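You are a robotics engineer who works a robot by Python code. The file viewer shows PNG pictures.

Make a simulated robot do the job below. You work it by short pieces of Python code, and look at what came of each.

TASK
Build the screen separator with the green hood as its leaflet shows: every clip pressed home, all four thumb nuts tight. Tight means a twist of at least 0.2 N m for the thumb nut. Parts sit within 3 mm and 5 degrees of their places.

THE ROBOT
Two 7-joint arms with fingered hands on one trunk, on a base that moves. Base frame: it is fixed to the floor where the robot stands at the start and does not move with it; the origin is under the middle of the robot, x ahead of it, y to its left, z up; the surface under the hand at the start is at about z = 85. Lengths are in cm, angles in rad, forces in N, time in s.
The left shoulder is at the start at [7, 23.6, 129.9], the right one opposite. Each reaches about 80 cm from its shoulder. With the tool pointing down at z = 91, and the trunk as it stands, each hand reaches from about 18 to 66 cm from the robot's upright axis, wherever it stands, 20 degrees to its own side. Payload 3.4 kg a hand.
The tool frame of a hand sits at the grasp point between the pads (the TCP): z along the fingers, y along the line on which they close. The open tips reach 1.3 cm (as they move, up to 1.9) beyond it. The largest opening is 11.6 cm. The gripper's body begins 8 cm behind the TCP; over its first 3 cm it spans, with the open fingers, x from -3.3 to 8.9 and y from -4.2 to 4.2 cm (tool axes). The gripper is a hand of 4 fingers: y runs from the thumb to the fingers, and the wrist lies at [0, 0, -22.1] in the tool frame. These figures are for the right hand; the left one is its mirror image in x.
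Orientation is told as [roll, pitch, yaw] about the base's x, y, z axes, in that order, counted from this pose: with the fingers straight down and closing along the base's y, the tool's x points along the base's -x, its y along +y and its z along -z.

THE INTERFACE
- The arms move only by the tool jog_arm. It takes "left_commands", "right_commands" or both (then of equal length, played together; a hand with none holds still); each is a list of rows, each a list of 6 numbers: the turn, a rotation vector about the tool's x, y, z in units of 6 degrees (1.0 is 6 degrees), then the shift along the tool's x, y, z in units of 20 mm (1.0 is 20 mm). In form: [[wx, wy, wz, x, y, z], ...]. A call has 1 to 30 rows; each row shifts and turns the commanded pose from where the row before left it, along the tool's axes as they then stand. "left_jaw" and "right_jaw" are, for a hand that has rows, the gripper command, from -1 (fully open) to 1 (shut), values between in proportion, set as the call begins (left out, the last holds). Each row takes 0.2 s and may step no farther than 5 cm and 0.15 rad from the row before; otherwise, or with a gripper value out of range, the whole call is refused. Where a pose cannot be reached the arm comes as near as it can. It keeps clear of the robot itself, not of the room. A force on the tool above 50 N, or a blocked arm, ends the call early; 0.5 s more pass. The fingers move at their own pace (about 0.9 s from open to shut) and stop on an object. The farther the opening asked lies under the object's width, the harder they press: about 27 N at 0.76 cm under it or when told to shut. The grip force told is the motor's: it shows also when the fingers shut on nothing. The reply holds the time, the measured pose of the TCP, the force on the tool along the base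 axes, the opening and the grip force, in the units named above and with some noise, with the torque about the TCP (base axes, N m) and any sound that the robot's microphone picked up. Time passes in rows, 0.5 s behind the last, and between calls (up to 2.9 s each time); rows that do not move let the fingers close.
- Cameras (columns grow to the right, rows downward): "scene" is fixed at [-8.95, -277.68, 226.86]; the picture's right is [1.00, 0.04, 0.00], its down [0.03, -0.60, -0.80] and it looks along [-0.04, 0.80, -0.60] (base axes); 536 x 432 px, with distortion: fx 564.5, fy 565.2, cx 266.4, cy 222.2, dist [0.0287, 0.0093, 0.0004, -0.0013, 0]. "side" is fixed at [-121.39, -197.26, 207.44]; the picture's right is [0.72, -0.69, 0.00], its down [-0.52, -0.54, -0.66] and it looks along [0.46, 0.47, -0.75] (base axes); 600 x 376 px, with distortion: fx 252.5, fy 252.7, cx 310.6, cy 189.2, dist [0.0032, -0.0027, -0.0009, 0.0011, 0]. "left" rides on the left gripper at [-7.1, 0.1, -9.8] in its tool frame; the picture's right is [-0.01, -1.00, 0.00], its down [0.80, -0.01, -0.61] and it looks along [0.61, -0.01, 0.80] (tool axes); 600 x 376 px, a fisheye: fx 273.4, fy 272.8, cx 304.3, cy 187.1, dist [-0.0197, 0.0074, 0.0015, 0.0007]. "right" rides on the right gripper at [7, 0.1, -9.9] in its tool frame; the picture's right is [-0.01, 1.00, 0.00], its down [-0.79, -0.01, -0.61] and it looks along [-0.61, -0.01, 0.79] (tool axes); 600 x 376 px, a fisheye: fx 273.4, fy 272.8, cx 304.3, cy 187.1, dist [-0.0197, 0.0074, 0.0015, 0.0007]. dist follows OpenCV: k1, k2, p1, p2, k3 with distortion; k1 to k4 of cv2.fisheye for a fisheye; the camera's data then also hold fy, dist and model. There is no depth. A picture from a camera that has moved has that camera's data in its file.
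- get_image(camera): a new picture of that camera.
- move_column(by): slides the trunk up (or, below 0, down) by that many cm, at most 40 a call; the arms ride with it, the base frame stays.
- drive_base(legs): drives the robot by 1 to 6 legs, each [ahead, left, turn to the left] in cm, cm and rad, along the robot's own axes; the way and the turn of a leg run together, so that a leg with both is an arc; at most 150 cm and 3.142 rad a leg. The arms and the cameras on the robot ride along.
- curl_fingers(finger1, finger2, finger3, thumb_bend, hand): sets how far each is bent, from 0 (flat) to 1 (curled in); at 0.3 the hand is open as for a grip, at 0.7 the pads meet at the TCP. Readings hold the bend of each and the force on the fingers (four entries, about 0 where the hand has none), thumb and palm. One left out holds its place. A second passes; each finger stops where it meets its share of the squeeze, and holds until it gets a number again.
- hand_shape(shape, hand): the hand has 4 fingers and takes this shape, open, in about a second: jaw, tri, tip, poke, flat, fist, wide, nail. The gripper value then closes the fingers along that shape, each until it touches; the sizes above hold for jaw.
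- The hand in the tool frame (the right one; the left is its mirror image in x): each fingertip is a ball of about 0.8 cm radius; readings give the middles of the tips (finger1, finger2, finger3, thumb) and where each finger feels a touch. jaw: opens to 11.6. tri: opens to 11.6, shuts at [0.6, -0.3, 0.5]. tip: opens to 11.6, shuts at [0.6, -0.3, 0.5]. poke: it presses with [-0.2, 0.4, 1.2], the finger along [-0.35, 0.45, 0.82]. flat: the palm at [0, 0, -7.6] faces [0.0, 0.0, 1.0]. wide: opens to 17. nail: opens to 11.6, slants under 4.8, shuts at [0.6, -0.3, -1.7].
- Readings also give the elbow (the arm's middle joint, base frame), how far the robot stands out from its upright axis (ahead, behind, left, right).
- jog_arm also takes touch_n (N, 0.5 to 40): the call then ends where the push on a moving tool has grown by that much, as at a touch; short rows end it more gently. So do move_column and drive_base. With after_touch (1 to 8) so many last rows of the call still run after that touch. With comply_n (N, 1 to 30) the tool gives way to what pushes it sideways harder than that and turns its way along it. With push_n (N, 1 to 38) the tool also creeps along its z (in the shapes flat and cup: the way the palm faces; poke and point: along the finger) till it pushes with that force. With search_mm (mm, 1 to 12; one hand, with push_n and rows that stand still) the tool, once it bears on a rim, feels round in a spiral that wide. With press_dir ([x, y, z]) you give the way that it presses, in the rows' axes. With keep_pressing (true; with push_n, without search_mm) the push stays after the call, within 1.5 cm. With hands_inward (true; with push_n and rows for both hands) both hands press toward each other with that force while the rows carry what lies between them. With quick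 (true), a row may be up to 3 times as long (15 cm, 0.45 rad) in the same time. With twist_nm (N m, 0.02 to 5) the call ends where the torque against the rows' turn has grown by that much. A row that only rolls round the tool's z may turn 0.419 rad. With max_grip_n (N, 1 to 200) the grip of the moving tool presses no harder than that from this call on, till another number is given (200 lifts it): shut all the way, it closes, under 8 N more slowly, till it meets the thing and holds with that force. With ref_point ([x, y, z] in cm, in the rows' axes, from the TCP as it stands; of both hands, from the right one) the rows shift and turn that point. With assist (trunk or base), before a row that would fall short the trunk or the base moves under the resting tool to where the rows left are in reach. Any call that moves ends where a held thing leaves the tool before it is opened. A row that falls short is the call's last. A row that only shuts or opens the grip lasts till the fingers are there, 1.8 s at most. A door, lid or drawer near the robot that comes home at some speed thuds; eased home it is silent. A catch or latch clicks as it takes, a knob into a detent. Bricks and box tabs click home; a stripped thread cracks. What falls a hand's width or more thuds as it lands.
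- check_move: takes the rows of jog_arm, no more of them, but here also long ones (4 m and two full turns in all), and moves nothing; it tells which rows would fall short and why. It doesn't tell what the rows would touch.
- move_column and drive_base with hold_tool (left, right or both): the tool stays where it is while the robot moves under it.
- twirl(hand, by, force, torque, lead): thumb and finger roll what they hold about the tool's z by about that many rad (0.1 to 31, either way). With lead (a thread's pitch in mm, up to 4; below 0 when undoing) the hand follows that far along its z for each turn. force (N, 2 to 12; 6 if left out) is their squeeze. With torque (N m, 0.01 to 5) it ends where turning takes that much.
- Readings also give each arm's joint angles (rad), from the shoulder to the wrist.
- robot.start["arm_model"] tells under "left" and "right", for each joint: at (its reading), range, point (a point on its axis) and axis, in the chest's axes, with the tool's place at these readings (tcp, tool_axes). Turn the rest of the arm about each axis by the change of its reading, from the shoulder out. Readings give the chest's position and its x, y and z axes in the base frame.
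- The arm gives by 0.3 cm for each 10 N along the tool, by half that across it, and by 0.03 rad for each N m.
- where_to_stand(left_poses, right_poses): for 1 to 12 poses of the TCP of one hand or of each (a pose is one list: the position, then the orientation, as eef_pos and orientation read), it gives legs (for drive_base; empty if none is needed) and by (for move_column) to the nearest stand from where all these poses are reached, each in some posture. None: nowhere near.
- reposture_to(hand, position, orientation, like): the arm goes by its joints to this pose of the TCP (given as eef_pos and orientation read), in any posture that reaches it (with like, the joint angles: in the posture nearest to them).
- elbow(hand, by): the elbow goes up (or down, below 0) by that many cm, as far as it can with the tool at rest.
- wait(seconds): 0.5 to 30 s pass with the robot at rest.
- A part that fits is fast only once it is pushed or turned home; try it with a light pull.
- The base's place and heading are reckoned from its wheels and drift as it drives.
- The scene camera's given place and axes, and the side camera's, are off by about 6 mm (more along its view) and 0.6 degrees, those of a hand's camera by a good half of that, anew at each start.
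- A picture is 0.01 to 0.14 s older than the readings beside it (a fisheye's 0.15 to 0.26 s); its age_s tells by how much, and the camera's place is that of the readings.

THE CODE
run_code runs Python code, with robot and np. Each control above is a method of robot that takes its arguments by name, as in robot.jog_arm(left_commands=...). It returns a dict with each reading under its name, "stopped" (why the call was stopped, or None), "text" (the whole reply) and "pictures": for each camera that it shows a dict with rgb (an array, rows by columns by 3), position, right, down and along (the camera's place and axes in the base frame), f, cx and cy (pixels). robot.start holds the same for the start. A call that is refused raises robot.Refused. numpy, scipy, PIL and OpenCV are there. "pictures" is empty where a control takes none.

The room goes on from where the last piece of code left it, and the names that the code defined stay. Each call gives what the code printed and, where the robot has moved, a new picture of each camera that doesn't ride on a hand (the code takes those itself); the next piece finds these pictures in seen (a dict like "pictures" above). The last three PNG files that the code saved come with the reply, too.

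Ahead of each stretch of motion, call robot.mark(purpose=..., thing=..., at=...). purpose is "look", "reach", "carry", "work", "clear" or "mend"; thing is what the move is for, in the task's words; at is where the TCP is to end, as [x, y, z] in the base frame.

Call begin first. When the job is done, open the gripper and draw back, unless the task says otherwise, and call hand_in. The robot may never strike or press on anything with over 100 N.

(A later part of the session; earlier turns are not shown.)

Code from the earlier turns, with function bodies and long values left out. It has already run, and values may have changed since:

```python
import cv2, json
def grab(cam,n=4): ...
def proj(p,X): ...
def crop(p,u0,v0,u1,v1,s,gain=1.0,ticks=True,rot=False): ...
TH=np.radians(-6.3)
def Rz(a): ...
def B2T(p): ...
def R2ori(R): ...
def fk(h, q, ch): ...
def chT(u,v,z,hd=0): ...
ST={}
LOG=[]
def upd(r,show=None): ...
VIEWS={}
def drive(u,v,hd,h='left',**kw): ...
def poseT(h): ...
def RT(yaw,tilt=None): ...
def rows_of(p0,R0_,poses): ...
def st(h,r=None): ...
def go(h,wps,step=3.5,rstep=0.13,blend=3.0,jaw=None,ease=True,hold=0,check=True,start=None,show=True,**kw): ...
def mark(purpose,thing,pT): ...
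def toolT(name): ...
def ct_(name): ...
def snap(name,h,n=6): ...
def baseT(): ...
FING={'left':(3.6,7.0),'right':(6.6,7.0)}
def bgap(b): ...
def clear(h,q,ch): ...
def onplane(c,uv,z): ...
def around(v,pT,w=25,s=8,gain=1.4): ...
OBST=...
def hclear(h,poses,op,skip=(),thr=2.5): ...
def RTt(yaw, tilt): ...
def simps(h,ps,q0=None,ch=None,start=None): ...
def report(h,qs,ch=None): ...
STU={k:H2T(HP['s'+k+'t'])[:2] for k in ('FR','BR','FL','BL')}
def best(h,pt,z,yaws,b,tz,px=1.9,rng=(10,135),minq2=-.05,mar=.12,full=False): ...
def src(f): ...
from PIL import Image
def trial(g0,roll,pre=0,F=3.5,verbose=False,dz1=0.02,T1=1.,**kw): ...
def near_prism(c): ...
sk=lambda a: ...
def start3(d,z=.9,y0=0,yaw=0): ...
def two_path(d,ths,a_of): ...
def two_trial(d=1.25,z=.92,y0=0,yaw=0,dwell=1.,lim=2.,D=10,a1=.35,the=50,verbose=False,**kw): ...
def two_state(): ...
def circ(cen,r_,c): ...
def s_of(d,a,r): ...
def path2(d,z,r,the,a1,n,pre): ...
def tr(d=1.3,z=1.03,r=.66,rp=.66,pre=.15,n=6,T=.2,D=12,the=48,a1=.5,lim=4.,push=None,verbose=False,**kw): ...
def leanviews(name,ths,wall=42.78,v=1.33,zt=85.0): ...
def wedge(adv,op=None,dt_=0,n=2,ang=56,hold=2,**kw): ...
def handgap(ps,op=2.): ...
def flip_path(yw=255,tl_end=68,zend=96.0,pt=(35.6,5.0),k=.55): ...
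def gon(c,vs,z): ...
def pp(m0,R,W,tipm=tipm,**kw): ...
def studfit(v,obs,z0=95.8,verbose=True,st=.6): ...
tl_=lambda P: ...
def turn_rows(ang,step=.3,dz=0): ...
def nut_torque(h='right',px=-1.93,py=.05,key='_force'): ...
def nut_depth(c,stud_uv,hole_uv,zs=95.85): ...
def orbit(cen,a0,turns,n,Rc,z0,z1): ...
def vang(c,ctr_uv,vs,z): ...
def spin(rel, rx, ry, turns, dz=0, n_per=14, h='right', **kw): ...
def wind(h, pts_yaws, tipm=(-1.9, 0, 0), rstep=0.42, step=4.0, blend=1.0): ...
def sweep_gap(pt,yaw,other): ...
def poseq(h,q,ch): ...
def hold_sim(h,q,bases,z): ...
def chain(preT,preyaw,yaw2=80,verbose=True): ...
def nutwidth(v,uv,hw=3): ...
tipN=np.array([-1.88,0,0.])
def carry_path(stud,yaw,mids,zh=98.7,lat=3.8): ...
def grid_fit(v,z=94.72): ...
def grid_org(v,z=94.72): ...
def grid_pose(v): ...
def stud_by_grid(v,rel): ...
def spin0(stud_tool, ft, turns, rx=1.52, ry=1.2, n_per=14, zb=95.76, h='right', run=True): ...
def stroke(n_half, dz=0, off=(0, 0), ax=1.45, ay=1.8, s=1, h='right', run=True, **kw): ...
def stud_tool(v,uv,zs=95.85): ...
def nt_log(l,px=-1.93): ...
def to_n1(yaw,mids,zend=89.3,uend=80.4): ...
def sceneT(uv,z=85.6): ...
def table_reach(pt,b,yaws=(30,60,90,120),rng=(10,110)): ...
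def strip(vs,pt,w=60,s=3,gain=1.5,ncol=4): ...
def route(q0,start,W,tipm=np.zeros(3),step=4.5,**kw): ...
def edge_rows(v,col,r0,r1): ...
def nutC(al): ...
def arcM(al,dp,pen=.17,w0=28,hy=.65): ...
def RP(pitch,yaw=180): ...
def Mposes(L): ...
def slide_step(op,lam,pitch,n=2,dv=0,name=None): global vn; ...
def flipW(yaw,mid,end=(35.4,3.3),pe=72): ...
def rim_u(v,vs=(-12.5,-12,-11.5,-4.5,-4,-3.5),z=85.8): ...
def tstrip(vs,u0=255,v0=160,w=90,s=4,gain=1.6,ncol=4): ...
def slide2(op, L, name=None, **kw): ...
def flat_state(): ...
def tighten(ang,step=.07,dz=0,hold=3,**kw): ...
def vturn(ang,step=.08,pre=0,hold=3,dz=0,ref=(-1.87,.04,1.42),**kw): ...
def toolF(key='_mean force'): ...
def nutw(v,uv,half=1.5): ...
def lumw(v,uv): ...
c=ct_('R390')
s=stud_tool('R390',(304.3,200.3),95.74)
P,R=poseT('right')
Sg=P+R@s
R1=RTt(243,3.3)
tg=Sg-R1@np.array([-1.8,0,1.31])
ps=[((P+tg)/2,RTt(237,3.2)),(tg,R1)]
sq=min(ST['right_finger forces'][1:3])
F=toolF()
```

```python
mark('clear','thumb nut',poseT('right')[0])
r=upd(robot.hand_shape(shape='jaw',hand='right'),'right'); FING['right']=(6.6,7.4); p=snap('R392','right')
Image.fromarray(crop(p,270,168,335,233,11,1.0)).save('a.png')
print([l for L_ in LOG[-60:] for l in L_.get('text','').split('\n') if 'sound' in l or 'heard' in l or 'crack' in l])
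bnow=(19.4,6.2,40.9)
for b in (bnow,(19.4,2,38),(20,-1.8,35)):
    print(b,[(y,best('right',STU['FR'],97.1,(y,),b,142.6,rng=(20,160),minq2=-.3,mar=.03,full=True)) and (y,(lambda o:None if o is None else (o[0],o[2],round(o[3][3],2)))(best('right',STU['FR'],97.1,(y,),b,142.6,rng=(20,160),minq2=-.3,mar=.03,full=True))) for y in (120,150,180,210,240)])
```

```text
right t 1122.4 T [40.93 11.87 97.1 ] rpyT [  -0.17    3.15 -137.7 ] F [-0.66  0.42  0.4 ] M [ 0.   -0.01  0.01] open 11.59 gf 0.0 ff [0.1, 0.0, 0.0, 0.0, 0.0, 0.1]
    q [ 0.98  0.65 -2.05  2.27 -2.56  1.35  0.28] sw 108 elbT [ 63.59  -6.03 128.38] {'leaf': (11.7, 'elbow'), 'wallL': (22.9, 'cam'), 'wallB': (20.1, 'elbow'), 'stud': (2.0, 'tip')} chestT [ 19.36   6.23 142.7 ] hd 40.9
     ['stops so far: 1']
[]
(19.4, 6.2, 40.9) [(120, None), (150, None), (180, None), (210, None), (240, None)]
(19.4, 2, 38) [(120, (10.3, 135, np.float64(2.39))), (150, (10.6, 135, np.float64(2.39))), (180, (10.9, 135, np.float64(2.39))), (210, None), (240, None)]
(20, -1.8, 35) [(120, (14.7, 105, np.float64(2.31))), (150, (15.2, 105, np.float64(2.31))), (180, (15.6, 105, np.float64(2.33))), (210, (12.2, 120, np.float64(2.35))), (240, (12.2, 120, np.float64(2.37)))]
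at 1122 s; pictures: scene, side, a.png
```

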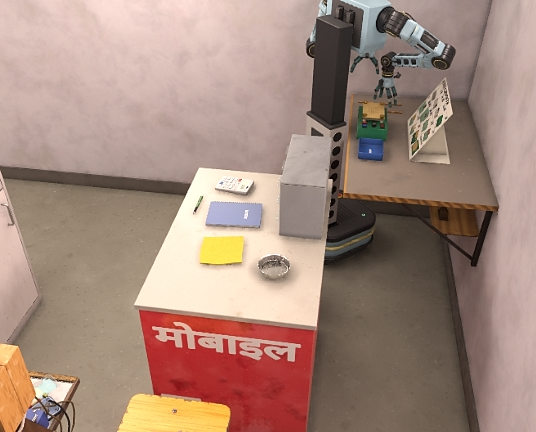

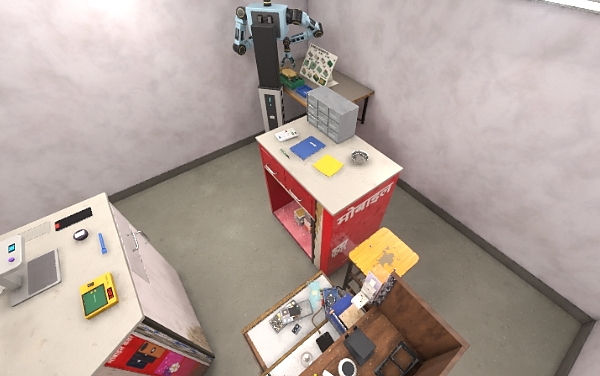

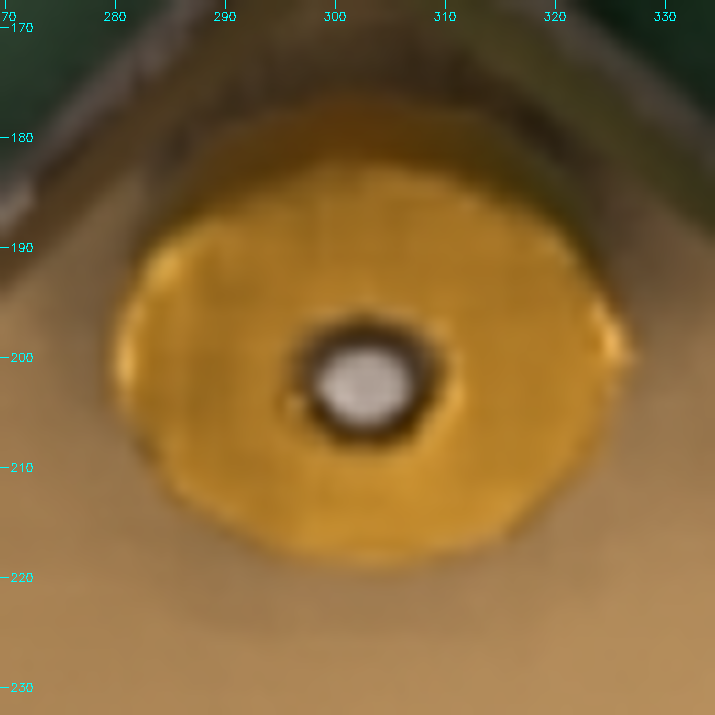

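```python
print({k:OBST[k] for k in ('disp','red','knob','blue','hood')})
Bq=(19.8,-1.5,35.5); ql=np.array(ST['left_joint angles']); print(bgap(Bq),22.3+5.5*np.cos(np.radians(Bq[2]))-10.7*np.sin(np.radians(Bq[2])))
bs=[tuple(np.array(bnow)+(np.array(Bq)-np.array(bnow))*f) for f in np.linspace(0,1,9)]
hs=hold_sim('left',ql,bs,142.6); print([clear('left',q,ch)['wallL'][0] for q,ch in hs], hs[-1][0].round(2))
start=poseT('right'); q0=np.array(ST['right_joint angles']); m0=start[0]+start[1]@tipN
ps1,qs1=route(q0,start,[(m0+[0,0,2.5],221,3),(m0+[-3.5,-2,4.5],200,3)],tipm=tipN,blend=1.5); report('right',qs1)
chs=[chT(b[0],b[1],142.6,np.radians(b[2])) for b in bs]; print([clear('right',qs1[-1],ch)['leaf'][0] for ch in chs])
ch3=chs[-1]; t,T,_,_=fk('right',qs1[-1],ch3); st3=(B2T(t),Rz(-TH)@T); print(st3[0],np.degrees(R2ori(st3[1])))
W=[(np.r_[STU['FR'],99.5],182,3.3),(np.r_[STU['FR'],97.05],180,3.3),(np.r_[STU['FR'],97.05],140,3.3)]
ps3=pp(st3[0]+st3[1]@tipN,st3[1],W,tipm=tipN,step=3.5,rstep=.146,blend=1); qs3=simps('right',ps3,q0=qs1[-1],ch=ch3,start=st3); report('right',qs3,ch3); print(hclear('right',ps3,11.6,skip=('nutA','nut3','sFR','gold'),thr=3))
```

```text
{'disp': ('b', array([ 40.38, -10.52,  92.03]), -89.5, 4.36, 2.16, 92, 92.88), 'red': ('b', array([31.36, -8.98, 92.03]), 0.5, 2.33, 1.54, 92, 93.15), 'knob': ('c', array([ 36.13, -10.55,  92.03]), 1.27, 92, 93.65), 'blue': ('b', array([ 31.39, -12.17,  92.03]), 0.5, 2.33, 1.54, 92, 93.15), 'hood': ('b', array([35.5 , -0.95, 92.03]), -89.5, 26.02, 15, 85, 92.03)}
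8.30047053347003 20.5641137248527
[6.2, 6.2, 6.2, 6.2, 6.2, 6.2, 6.2, 6.2] [-0.37  0.38 -0.17  2.41  0.31 -1.95 -0.2 ]
5 sw [108, 111, 115, 120, 122]
   leaf [(12.1, 'el'), (11.9, 'el'), (11.4, 'el'), (10.8, 'el'), (10.6, 'el')]
   wall (19.8, 'elbow') q [ 0.87  0.65 -1.97  2.46 -2.6   1.58  0.73] {'sBL': 1.71}
right [0.87, 0.65, -1.97, 2.46, -2.6, 1.58, 0.73] sw 122 {'wallL': (23.0, 'cam'), 'leaf': (10.6, 'elbow')} margin 0.06 j4 minq2 0.65 minq4 2.32
[10.5, 10.5, 10.5, 10.6, 10.7, 10.7, 10.8, 10.8, 10.9]
[ 38.24  -0.25 101.66] [  -0.08    3.25 -165.25]
right [0.68, 0.6, -2.15, 2.37, -2.84, 1.59, 1.8] sw 146 {'wallL': (36.4, 'knuckle'), 'leaf': (9.8, 'elbow')} margin 0.02 j5 minq2 0.57 minq4 2.37
{'sBR': 2.33, 'knob': 2.55, 'blue': 2.67}
at 1122 s; pictures: none, as the robot has not moved
```

```python
mark('reach','thumb nut',np.r_[STU['FR'],97.15]-RT(180)@tipN)
rows=rows_of(*start,ps1); c=robot.check_move(right_commands=rows); assert 'every row is in reach' in c['text'],c['text'][:200]
r=upd(robot.jog_arm(right_commands=rows))
r=drive(*Bq,h='right',hold_tool='left'); st('left'); p=snap('R393','right'); print(baseT())
Image.fromarray(cv2.resize(p['rgb'],None,fx=2,fy=2)).save('a.png'); Image.fromarray(around('R393',np.r_[STU['FR'],95.75],25,16,1.)).save('b.png')
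```

```text
leg [-4.21 -6.3  -0.1 ]
right t 1126.3 T [ 38.43  -0.11 101.57] rpyT [   0.06    3.21 -165.32] F [-0.5  -0.06  0.4 ] M [ 0.01  0.01 -0.02] open 11.57 gf 0.1 ff [0.0, 0.0, 0.0, 0.0, 0.0, 0.1]
    q [ 0.86  0.66 -1.97  2.46 -2.6   1.59  0.73] sw 123 elbT [ 61.34 -18.68 126.79] {'leaf': (10.8, 'elbow'), 'wallL': (35.3, 'knuckle'), 'wallB': (22.1, 'elbow'), 'stud': (5.1, 'tip')} chestT [ 19.98  -1.34 142.7 ] hd 35.5
     ['stops so far: 1']
odo [19.62, -3.34, 0.495] stance 20
left t 1126.3 T [ 29.01  32.57 104.15] rpyT [ -0.17  -0.23 -90.2 ] F [-0.45 -0.46 -0.1 ] M [0.03 0.01 0.  ] open 12.94 gf 0.1 ff [0.0, 0.0, 0.0, 0.0, 0.0, 0.1]
    q [-0.38  0.39 -0.16  2.41  0.31 -1.94 -0.2 ] sw 158 elbT [  0.53  26.04 118.17] {'leaf': (30.3, 'tip'), 'wallL': (6.0, 'hand'), 'wallB': (53.0, 'tip'), 'stud': (21.0, 'tip')} chestT [ 19.98  -1.34 142.7 ] hd 35.5
(np.float64(19.868521950027503), np.float64(-1.6130565235481371), np.float64(35.50279421171188))
at 1126 s; pictures: scene, side, a.png, b.png
```

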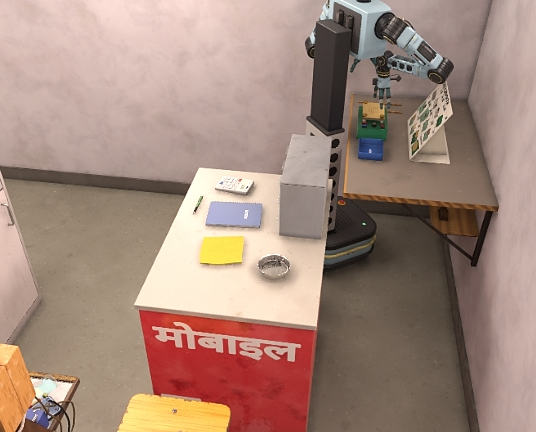

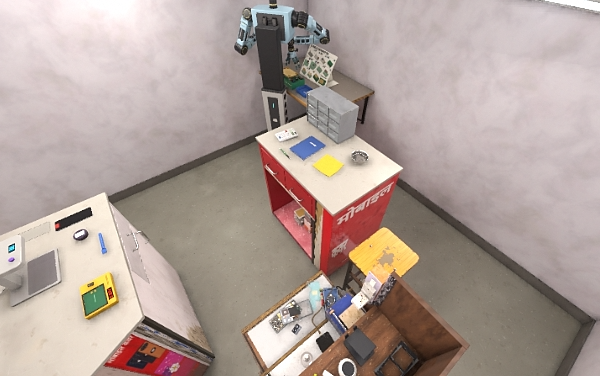

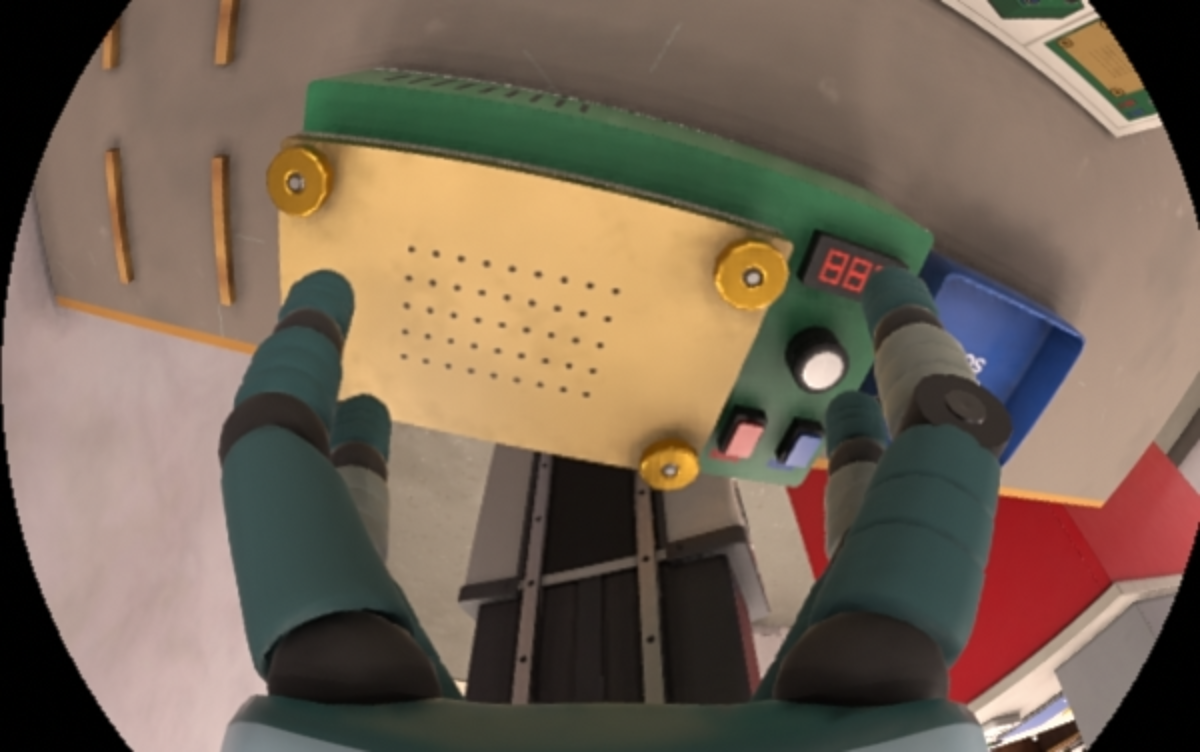

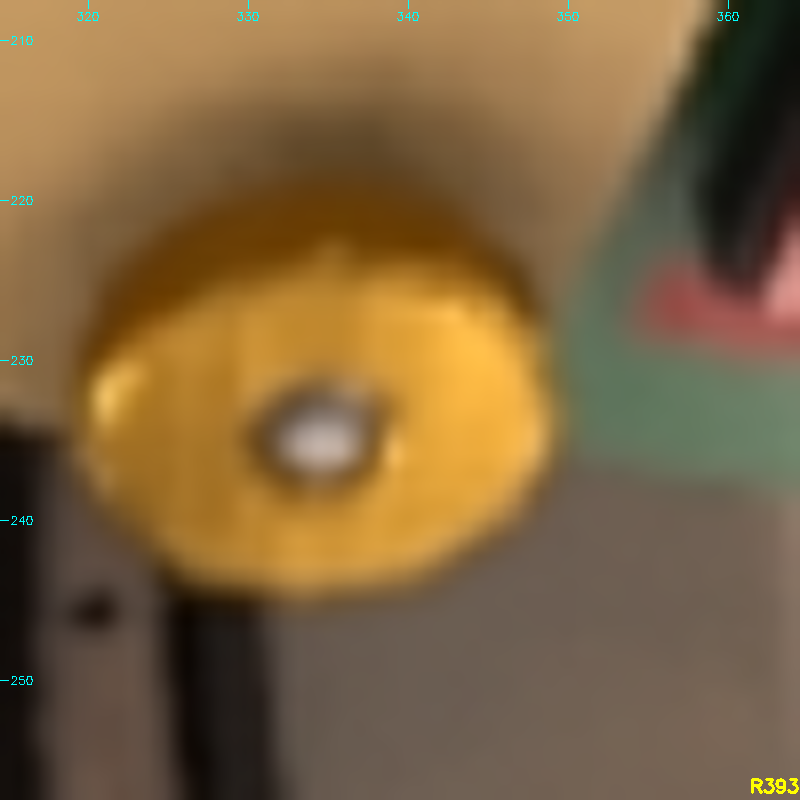

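```python
st('right'); 
p=snap('R394','right')
from PIL import Image
im=crop(p,290,190,380,280,8,1.0); Image.fromarray(im).save('a.png'); Image.fromarray(p['rgb']).save('b.png')
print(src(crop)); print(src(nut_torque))
c=ct_('R394'); print(onplane(c,(334.3,234.8),95.75))
```

```text
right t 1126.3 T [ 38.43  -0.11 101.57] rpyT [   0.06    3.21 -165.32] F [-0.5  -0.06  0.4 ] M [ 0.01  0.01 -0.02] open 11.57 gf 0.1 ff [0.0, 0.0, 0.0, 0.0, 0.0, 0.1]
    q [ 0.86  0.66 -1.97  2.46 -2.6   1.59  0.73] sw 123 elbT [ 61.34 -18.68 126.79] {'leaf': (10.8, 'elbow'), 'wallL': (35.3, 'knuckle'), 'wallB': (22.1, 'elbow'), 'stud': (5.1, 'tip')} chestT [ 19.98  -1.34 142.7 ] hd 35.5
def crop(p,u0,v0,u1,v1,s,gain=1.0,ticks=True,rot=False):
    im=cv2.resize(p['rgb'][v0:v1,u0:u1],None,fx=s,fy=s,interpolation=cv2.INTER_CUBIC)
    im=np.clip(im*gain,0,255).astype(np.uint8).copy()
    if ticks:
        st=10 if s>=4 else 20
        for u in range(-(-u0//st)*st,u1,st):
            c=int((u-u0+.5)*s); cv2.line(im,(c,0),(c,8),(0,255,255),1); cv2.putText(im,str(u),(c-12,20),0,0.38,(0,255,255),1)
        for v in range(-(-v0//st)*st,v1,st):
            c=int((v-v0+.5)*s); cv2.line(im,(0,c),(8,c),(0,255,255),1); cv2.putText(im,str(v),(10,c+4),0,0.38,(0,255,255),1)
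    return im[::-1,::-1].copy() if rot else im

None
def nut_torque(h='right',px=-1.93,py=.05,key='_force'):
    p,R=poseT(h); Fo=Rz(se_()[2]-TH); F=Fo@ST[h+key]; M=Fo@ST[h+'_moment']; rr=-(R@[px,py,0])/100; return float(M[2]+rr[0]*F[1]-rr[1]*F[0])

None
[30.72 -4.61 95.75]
at 1126 s; pictures: a.png, b.png
```

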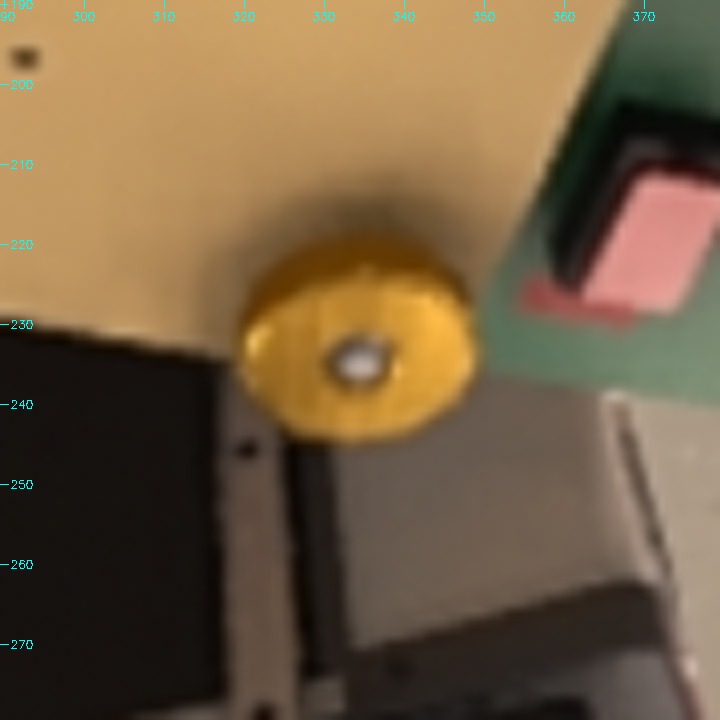

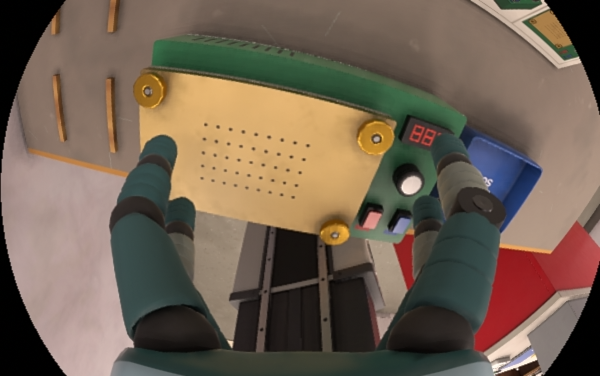

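```python
N=np.array([30.85,-4.8,95.75]); off=np.array([-1.80,0,1.3])
R1=RTt(181,3.3); P1=N+np.array([0,0,1.9])-R1@off
print(P1)
q0=np.array(ST['right_joint angles']); start=poseT('right')
ps,qs=route(q0,start,[(P1,181,3.3)],step=3.0)
mark('reach','front right thumb nut',N-R1@off)
rows=rows_of(*start,ps)
print(robot.check_move(right_commands=rows)['text'])
r=upd(robot.jog_arm(right_commands=rows),'right')
p=snap('R395','right')
Image.fromarray(crop(p,265,170,355,260,8,1.0)).save('a.png'); Image.fromarray(p['rgb']).save('b.png')
```

```text
[32.57 -4.77 99.05]
4 sw [126, 135, 144, 144]
   leaf [(10.5, 'el'), (10.0, 'el'), (9.8, 'el'), (9.7, 'el')]
   wall (22.6, 'elbow') q [ 0.72  0.56 -2.16  2.43 -2.84  1.65  1.13] {}
every row is in reach
right fingertips at the last pose, as now bent (base frame): [[33.1, -14.8, 98.8], [29.4, -14.4, 98.5], [30.8, -1.3, 98.5], [34.6, -1.7, 98.7]]
right t 1127.6 T [32.61 -4.73 99.  ] rpyT [   0.11    3.27 -179.2 ] F [-0.24  0.27  0.3 ] M [ 0.   -0.03 -0.03] open 11.57 gf 0.1 ff [0.1, 0.0, 0.0, 0.0, 0.1, 0.0]
    q [ 0.67  0.59 -2.12  2.43 -2.86  1.66  1.09] sw 147 elbT [ 58.21 -19.7  122.86] {'leaf': (9.8, 'elbow'), 'wallL': (40.2, 'knuckle'), 'wallB': (25.5, 'elbow'), 'stud': (6.2, 'tip')} chestT [ 19.99  -1.33 142.77] hd 35.5
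     ["right joints allow a turn about the tool's z of: [1.92, -2.443]", 'stops so far: 1']
at 1128 s; pictures: scene, side, a.png, b.png
```

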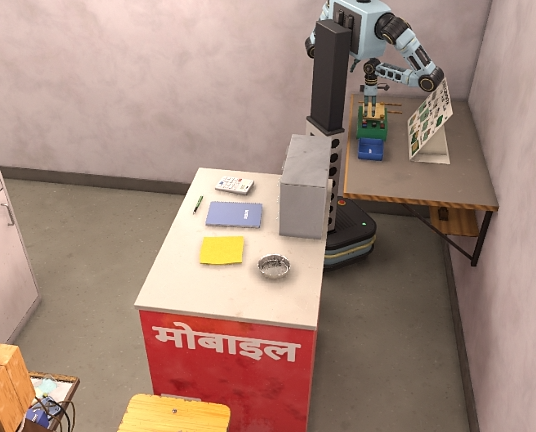

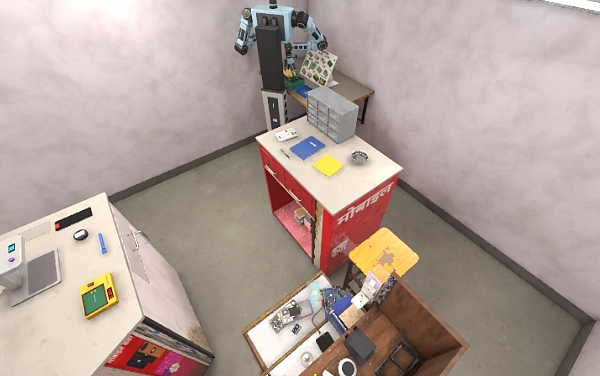

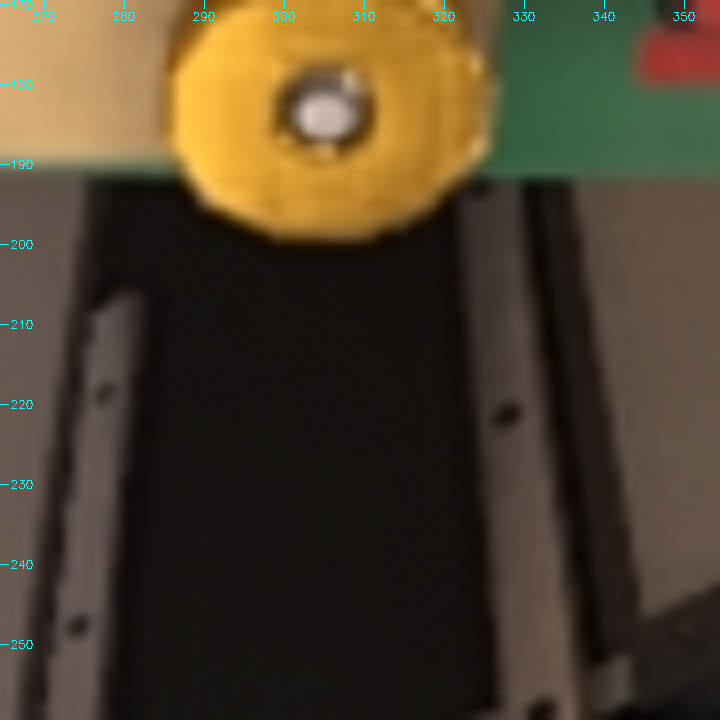

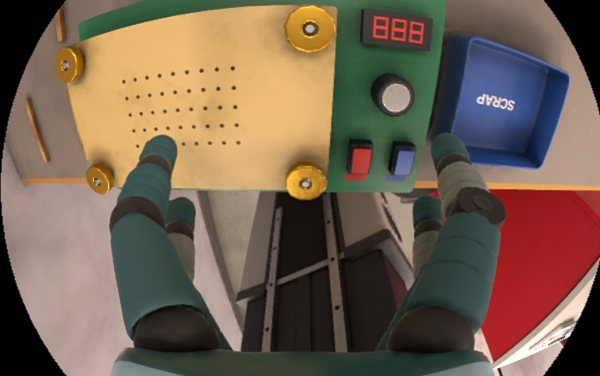

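```python
im=crop(p,278,155,334,211,14,1.0); Image.fromarray(im).save('a.png')
g=p['rgb'][155:211,278:334].astype(np.float32); g=cv2.resize(g,None,fx=14,fy=14,interpolation=cv2.INTER_LANCZOS4)
s_=(g[...,0]-g[...,2]); s_=np.clip((s_-20)/(200-20)*255,0,255).astype(np.uint8); Image.fromarray(s_).save('b.png')
c=ct_('R395'); print(onplane(c,(305.2,183.3),95.75), stud_tool('R395',(305.2,183.3),95.75))
print(stud_tool('R371',(302,201),95.75), toolT('R371')[0])
```

```text
[30.73 -4.93 95.75] [-2.11  0.12  3.22]
[-1.95 -0.06  1.44] [32.01  9.22 97.29]
at 1128 s; pictures: a.png, b.png
```

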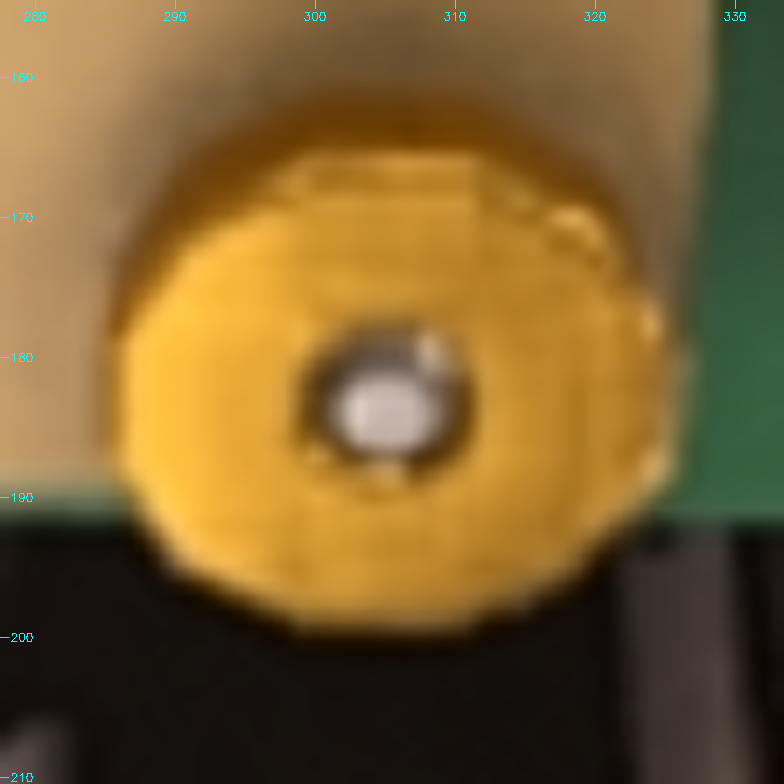

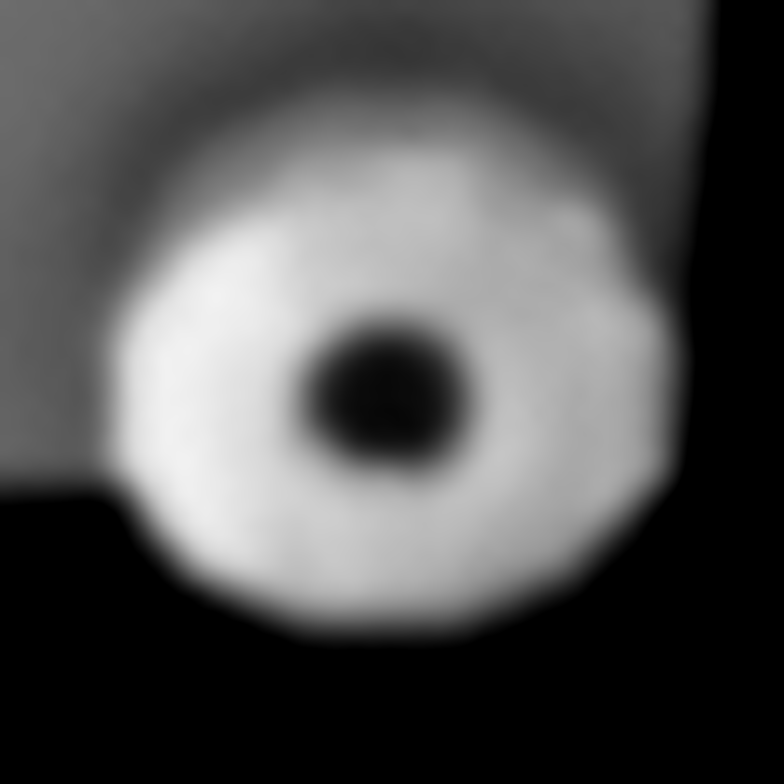

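```python
vang(c,(305.2,182.7),[(299,165.3),(311.5,165.3),(320.5,170),(325.5,178.5),(325.5,188),(319,195.5),(310.5,199.3),(299,199.3),(290.3,195),(286,188),(286.2,178)],95.74)
for v,uv in [('R371',(302,201))]:
    print(toolT(v)[0], stud_tool(v,uv,95.75))
print(toolT('R395')[0], poseT('right')[0])
print([k for k in VIEWS if k.startswith('R3')][-30:])
Image.fromarray(tstrip(['R371','R391','R390'],ncol=3,s=5,gain=1.)).save('a.png')
```

```text
[17. 14. 15. 14. 13. 12. 15. 13. 15. 19. 14.] [1.22 1.21 1.22 1.2  1.26 1.24 1.25 1.26 1.25 1.19 1.14]
[32.01  9.22 97.29] [-1.95 -0.06  1.44]
[32.66 -4.78 99.09] [32.61 -4.73 99.  ]
['R366', 'R367', 'R368', 'R369', 'R370', 'R371', 'R372', 'R373', 'R374', 'R375', 'R376', 'R377', 'R378', 'R379', 'R380', 'R381', 'R382', 'R383', 'R384', 'R385', 'R386', 'R387', 'R388', 'R389', 'R390', 'R391', 'R392', 'R393', 'R394', 'R395']
at 1128 s; pictures: a.png
```

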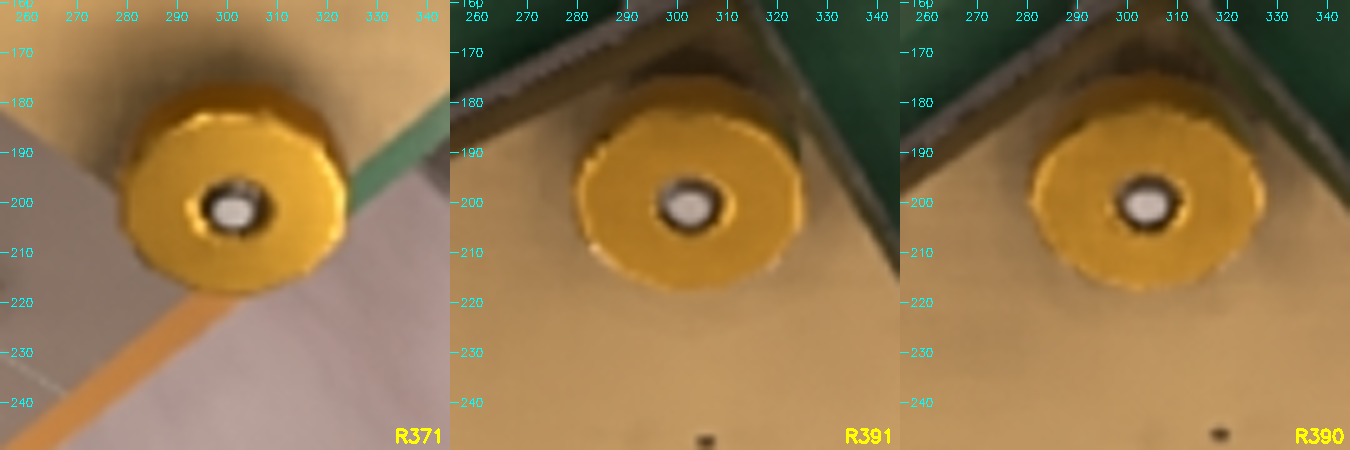

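```python
P,R=poseT('right'); Nn=P+R@np.array([-2.11,0.12,3.22])
R2=RTt(179.5,3.3); P2=Nn-R2@np.array([-1.86,-0.04,1.36]); print(Nn,P2)
r=go('right',[(P2,R2)],step=1.0,hold=1)
p=snap('R396','right')
Image.fromarray(tstrip(['R371','R391','R396'],ncol=3,s=5,gain=1.)).save('a.png'); Image.fromarray(p['rgb']).save('b.png')
```

```text
[30.68 -4.89 95.67] [32.46 -4.94 97.13]
right t 1128.6 T [32.49 -4.93 97.3 ] rpyT [  0.06   3.15 179.66] F [0.5  0.06 0.  ] M [ 0.03  0.   -0.04] open 11.57 gf 0.0 ff [0.0, 0.1, 0.0, 0.0, 0.0, 0.1]
    q [ 0.71  0.56 -2.18  2.37 -2.85  1.59  1.15] sw 144 elbT [ 58.63 -18.1  123.29] {'leaf': (9.9, 'elbow'), 'wallL': (40.3, 'knuckle'), 'wallB': (25.3, 'elbow'), 'stud': (5.6, 'tip')} chestT [ 19.8   -1.32 142.77] hd 35.5
     ["right joints allow a turn about the tool's z of: [1.745, -4.712]", 'stops so far: 1']
at 1129 s; pictures: scene, side, a.png, b.png
```

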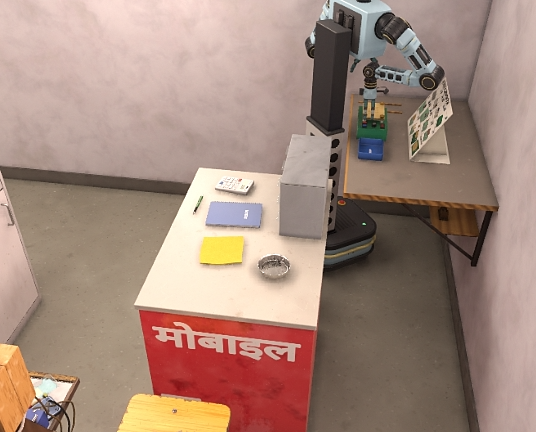

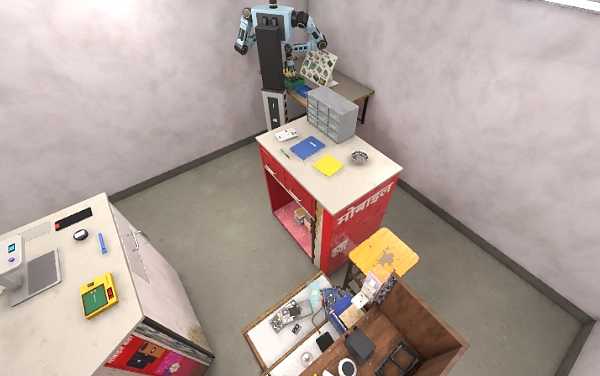

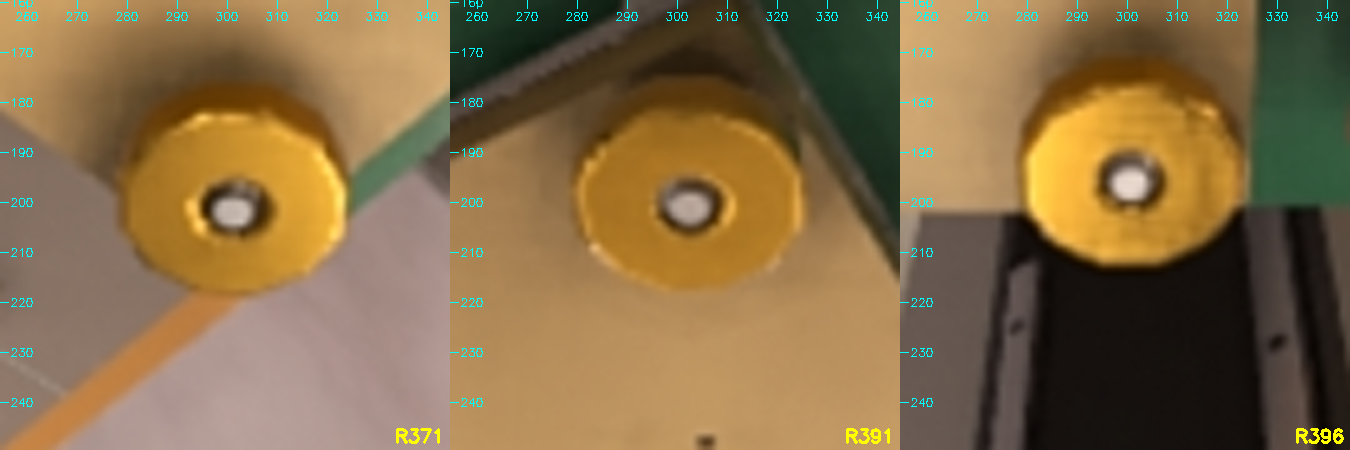

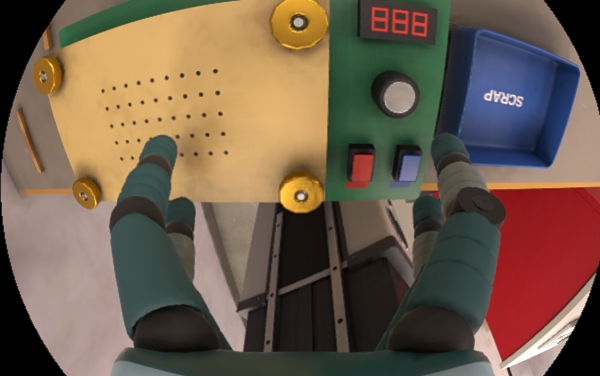

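```python
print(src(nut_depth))
p=snap('R397','right'); st('right')
for v in ['R371','R391','R396','R397']: print(v,toolT(v)[0], np.degrees(R2ori(toolT(v)[1])))
ims=[crop(VIEWS[v]['p'],274,168,330,224,8,1.0) for v in ['R371','R391','R397']]
Image.fromarray(np.hstack(ims)).save('a.png')
```

```text
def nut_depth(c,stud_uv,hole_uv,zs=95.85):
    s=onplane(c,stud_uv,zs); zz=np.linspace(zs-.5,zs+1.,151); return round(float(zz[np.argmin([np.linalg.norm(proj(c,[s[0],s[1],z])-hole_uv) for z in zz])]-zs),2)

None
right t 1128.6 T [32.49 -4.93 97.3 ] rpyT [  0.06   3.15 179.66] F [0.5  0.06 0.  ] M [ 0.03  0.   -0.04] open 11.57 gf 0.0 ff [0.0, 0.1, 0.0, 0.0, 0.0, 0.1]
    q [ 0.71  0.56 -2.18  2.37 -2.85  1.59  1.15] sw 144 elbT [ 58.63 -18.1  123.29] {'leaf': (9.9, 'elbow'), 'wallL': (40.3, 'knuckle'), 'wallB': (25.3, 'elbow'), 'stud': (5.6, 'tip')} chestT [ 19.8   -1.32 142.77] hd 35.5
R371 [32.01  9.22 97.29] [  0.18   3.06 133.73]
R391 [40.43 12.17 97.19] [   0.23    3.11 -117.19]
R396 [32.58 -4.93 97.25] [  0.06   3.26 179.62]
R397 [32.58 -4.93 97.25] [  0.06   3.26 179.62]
at 1129 s; pictures: a.png
```

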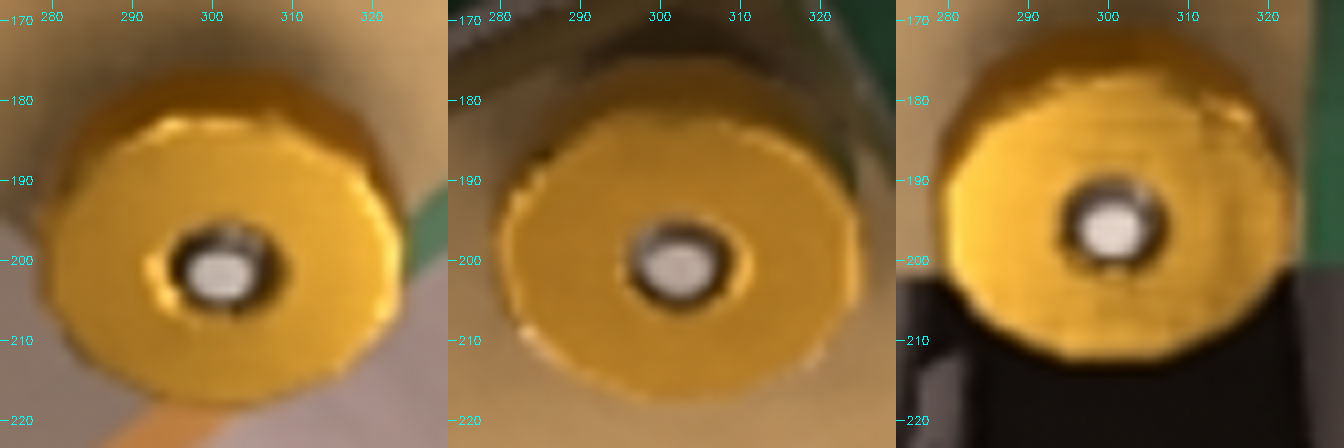

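```python
Image.fromarray(np.vstack([cv2.resize(VIEWS[v]['p']['rgb'],None,fx=1.5,fy=1.5,interpolation=cv2.INTER_CUBIC) for v in ['R371','R391']])).save('a.png')
# triangulate FR from three views
obs=[('R394',(334.3,235.0)),('R395',(305.2,183.0)),('R397',(300.8,195.6))]
from scipy.optimize import least_squares
f=lambda x: np.concatenate([proj(ct_(v),x)-np.array(uv) for v,uv in obs])
s=least_squares(f,[30.7,-4.9,95.7]); print(s.x,s.fun)
P,R=toolT('R397'); print(R.T@(s.x-P))
for z in (95.4,95.5,95.6,95.75): print(z,stud_tool('R397',(300.8,195.6),z))
```

```text
[30.46 -4.85 95.14] [ 0.97 -2.58 -1.49 -1.41  1.06  3.04]
[-2.24 -0.07  1.99]
95.4 [-1.84 -0.12  1.75]
95.5 [-1.76 -0.12  1.66]
95.6 [-1.68 -0.12  1.56]
95.75 [-1.56 -0.12  1.42]
at 1129 s; pictures: a.png
```

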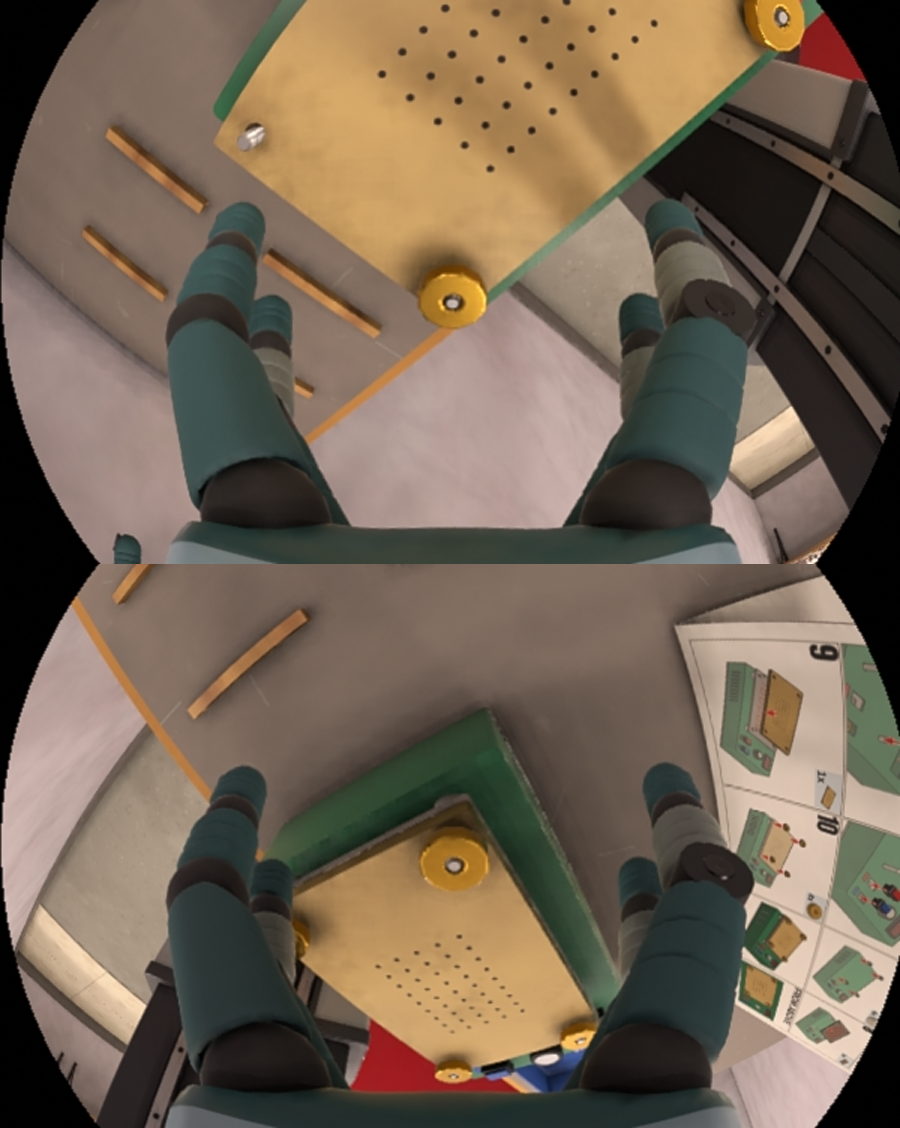

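```python
from scipy import ndimage as ndi
def holes(v,box):
    im=VIEWS[v]['p']['rgb'].astype(np.float32); g=im[...,0]
    bg=cv2.medianBlur(g.astype(np.uint8),11).astype(np.float32); d=(bg-g)/np.maximum(bg,1)
    ok=(bg>110)&(cv2.medianBlur(im[...,2].astype(np.uint8),11)<bg*.7)
    lab,n=ndi.label((d>.22)&ok); out=[]
    for i in range(1,n+1):
        m=lab==i
        if 2<=m.sum()<=45:
            m2=ndi.binary_dilation(m); w=np.clip(d,0,1)*m2; yy,xx=np.nonzero(m2); u=(xx*w[m2]).sum()/w.sum(); vv=(yy*w[m2]).sum()/w.sum()
            if box[0]<u<box[2] and box[1]<vv<box[3]: out.append((u,vv))
    return np.array(out)
RES={}
for v,box in [('R371',(245,2,450,120)),('R391',(245,243,355,318)),('R397',(95,62,235,165))]:
    H=holes(v,box); c=ct_(v); X=np.array([onplane(c,h,94.72)[:2] for h in H]); RES[v]=(H,X)
    d=np.linalg.norm(X[:,None]-X[None],axis=2)+np.eye(len(X))*9
    print(v,len(H),np.median(d.min(1)),X.min(0),X.max(0))
    print(X.round(2).tolist())
```

```text
R371 32 0.9093048035028815 [33.   -0.77] [37.54  6.51]
[[37.53, 3.77], [34.13, 0.14], [36.4, 2.86], [35.27, 1.95], [33.0, -0.77], [37.54, 4.68], [34.13, 1.04], [36.4, 3.77], [35.27, 2.86], [33.0, 0.14], [34.13, 1.95], [37.54, 5.59], [36.41, 4.68], [33.0, 1.05], [35.27, 3.77], [34.14, 2.86], [37.54, 6.5], [33.0, 1.96], [36.41, 5.59], [35.27, 4.68], [34.14, 3.77], [33.01, 2.87], [36.41, 6.5], [35.28, 5.59], [34.14, 4.68], [33.01, 3.78], [35.28, 6.5], [34.14, 5.59], [33.01, 4.69], [34.15, 6.51], [33.01, 5.6], [33.02, 6.51]]
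R391 45 0.9008436121556641 [33.09 -1.09] [37.81  6.33]
[[37.59, 6.33], [36.47, 6.29], [37.63, 5.43], [35.33, 6.25], [36.5, 5.37], [37.65, 4.53], [34.21, 6.22], [35.36, 5.34], [33.09, 6.17], [36.52, 4.48], [37.67, 3.61], [34.23, 5.31], [35.39, 4.45], [33.1, 5.26], [36.54, 3.57], [34.26, 4.4], [37.7, 2.71], [35.43, 3.53], [33.14, 4.36], [36.58, 2.69], [37.74, 1.8], [34.29, 3.5], [35.45, 2.62], [33.17, 3.46], [36.6, 1.76], [37.76, 0.89], [34.33, 2.58], [35.49, 1.73], [36.63, 0.86], [33.21, 2.55], [37.78, -0.01], [34.34, 1.67], [35.49, 0.83], [36.67, -0.03], [33.23, 1.63], [37.81, -0.92], [34.39, 0.79], [35.55, -0.09], [36.69, -0.96], [33.26, 0.74], [34.41, -0.14], [35.54, -1.0], [33.27, -0.15], [34.42, -1.04], [33.3, -1.09]]
R397 42 0.8710926515638748 [33.2  -0.92] [37.56  6.08]
[[37.54, -0.92], [37.54, -0.04], [37.54, 0.83], [37.55, 1.7], [37.55, 2.58], [37.55, 3.44], [37.55, 4.32], [37.56, 5.19], [37.56, 6.06], [36.45, -0.91], [36.46, -0.04], [36.46, 0.83], [36.46, 1.7], [36.46, 2.58], [36.46, 3.45], [36.46, 4.32], [36.47, 5.2], [36.47, 6.07], [35.37, -0.91], [35.38, -0.03], [35.37, 0.84], [35.38, 1.72], [35.38, 2.58], [35.38, 3.46], [35.38, 4.33], [35.39, 5.2], [35.39, 6.08], [34.29, -0.9], [34.29, -0.03], [34.29, 0.84], [34.3, 1.71], [34.34, 3.48], [34.3, 4.33], [34.3, 5.2], [34.31, 6.08], [33.21, -0.9], [33.2, -0.03], [33.2, 0.85], [33.21, 1.71], [33.22, 5.21], [33.25, 4.61], [33.21, 6.08]]
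at 1129 s; pictures: none, as the robot has not moved
```

```python
def gridfit(v,z):
    H,_=RES[v]; c=ct_(v); X=np.array([onplane(c,h,z)[:2] for h in H])
    X0=RES[v][1]; 
    # integer indices
    a=0. if v!='R391' else np.arctan2(.16,4.5)
    Rr=np.array([[np.cos(a),np.sin(a)],[-np.sin(a),np.cos(a)]]); Y=X0@Rr.T
    px,py=(1.131,.91) if v!='R397' else (1.086,.873)
    I=np.round((Y-Y.min(0))/[px,py]); A=np.c_[I,np.ones(len(I))]
    k=np.ones(len(I),bool)
    for it in range(3):
        C=np.linalg.lstsq(A[k],X[k],rcond=None)[0]; e=np.linalg.norm(A@C-X,axis=1); k=e<max(.04,2.5*np.median(e))
    return np.linalg.norm(C[0]),np.linalg.norm(C[1]),e[k].mean(),k.sum()
ref=gridfit('R371',94.72); print(ref)
for v,uv in [('R371',(301.7,201.3)),('R391',(302.4,200.4)),('R397',(300.7,195.6))]:
    g=gridfit(v,94.72); sc=np.sqrt(ref[0]*ref[1]/(g[0]*g[1])); h=ct_(v)['pos'][2]-94.72 if isinstance(ct_(v),dict) and 'pos' in ct_(v) else None
    zz=np.linspace(93.8,95.2,71); z=zz[np.argmin([abs(np.prod(gridfit(v,z_)[:2])-ref[0]*ref[1]) for z_ in zz])]
    print(v,np.round(g,3),'plate z',z.round(2),'nut in tool',stud_tool(v,uv,z+1.03))
```

```text
(np.float64(1.1315596204559575), np.float64(0.9101918687790667), np.float64(0.002024384969249648), np.int64(32))
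R371 [ 1.13  0.91  0.   32.  ] plate z 94.72 nut in tool [-1.97 -0.08  1.44]
R391 [ 1.13  0.91  0.01 45.  ] plate z 94.68 nut in tool [-1.86 -0.04  1.38]
R397 [ 1.08  0.87  0.   40.  ] plate z 94.18 nut in tool [-1.98 -0.13  1.93]
at 1129 s; pictures: none, as the robot has not moved
```

```python
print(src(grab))
r=robot.get_image(camera='right'); print(r['text']); pp_=r['pictures']['right']; print({k:v for k,v in pp_.items() if k!='rgb'})
Image.fromarray(np.hstack([crop(pp_,274,168,330,224,8,1.0),crop(VIEWS['R396']['p'],274,168,330,224,8,1.0)])).save('a.png')
```

```text
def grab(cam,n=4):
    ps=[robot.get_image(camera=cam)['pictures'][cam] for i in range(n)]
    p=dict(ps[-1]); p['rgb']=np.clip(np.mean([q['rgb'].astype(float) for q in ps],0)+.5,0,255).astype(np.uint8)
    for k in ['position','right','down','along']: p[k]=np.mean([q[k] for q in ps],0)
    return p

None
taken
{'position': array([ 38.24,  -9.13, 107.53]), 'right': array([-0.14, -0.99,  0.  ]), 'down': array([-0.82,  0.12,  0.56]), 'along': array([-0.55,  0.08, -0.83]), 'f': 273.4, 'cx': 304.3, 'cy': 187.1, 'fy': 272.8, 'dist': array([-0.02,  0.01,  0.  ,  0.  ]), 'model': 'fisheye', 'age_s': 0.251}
at 1129 s; pictures: a.png
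```

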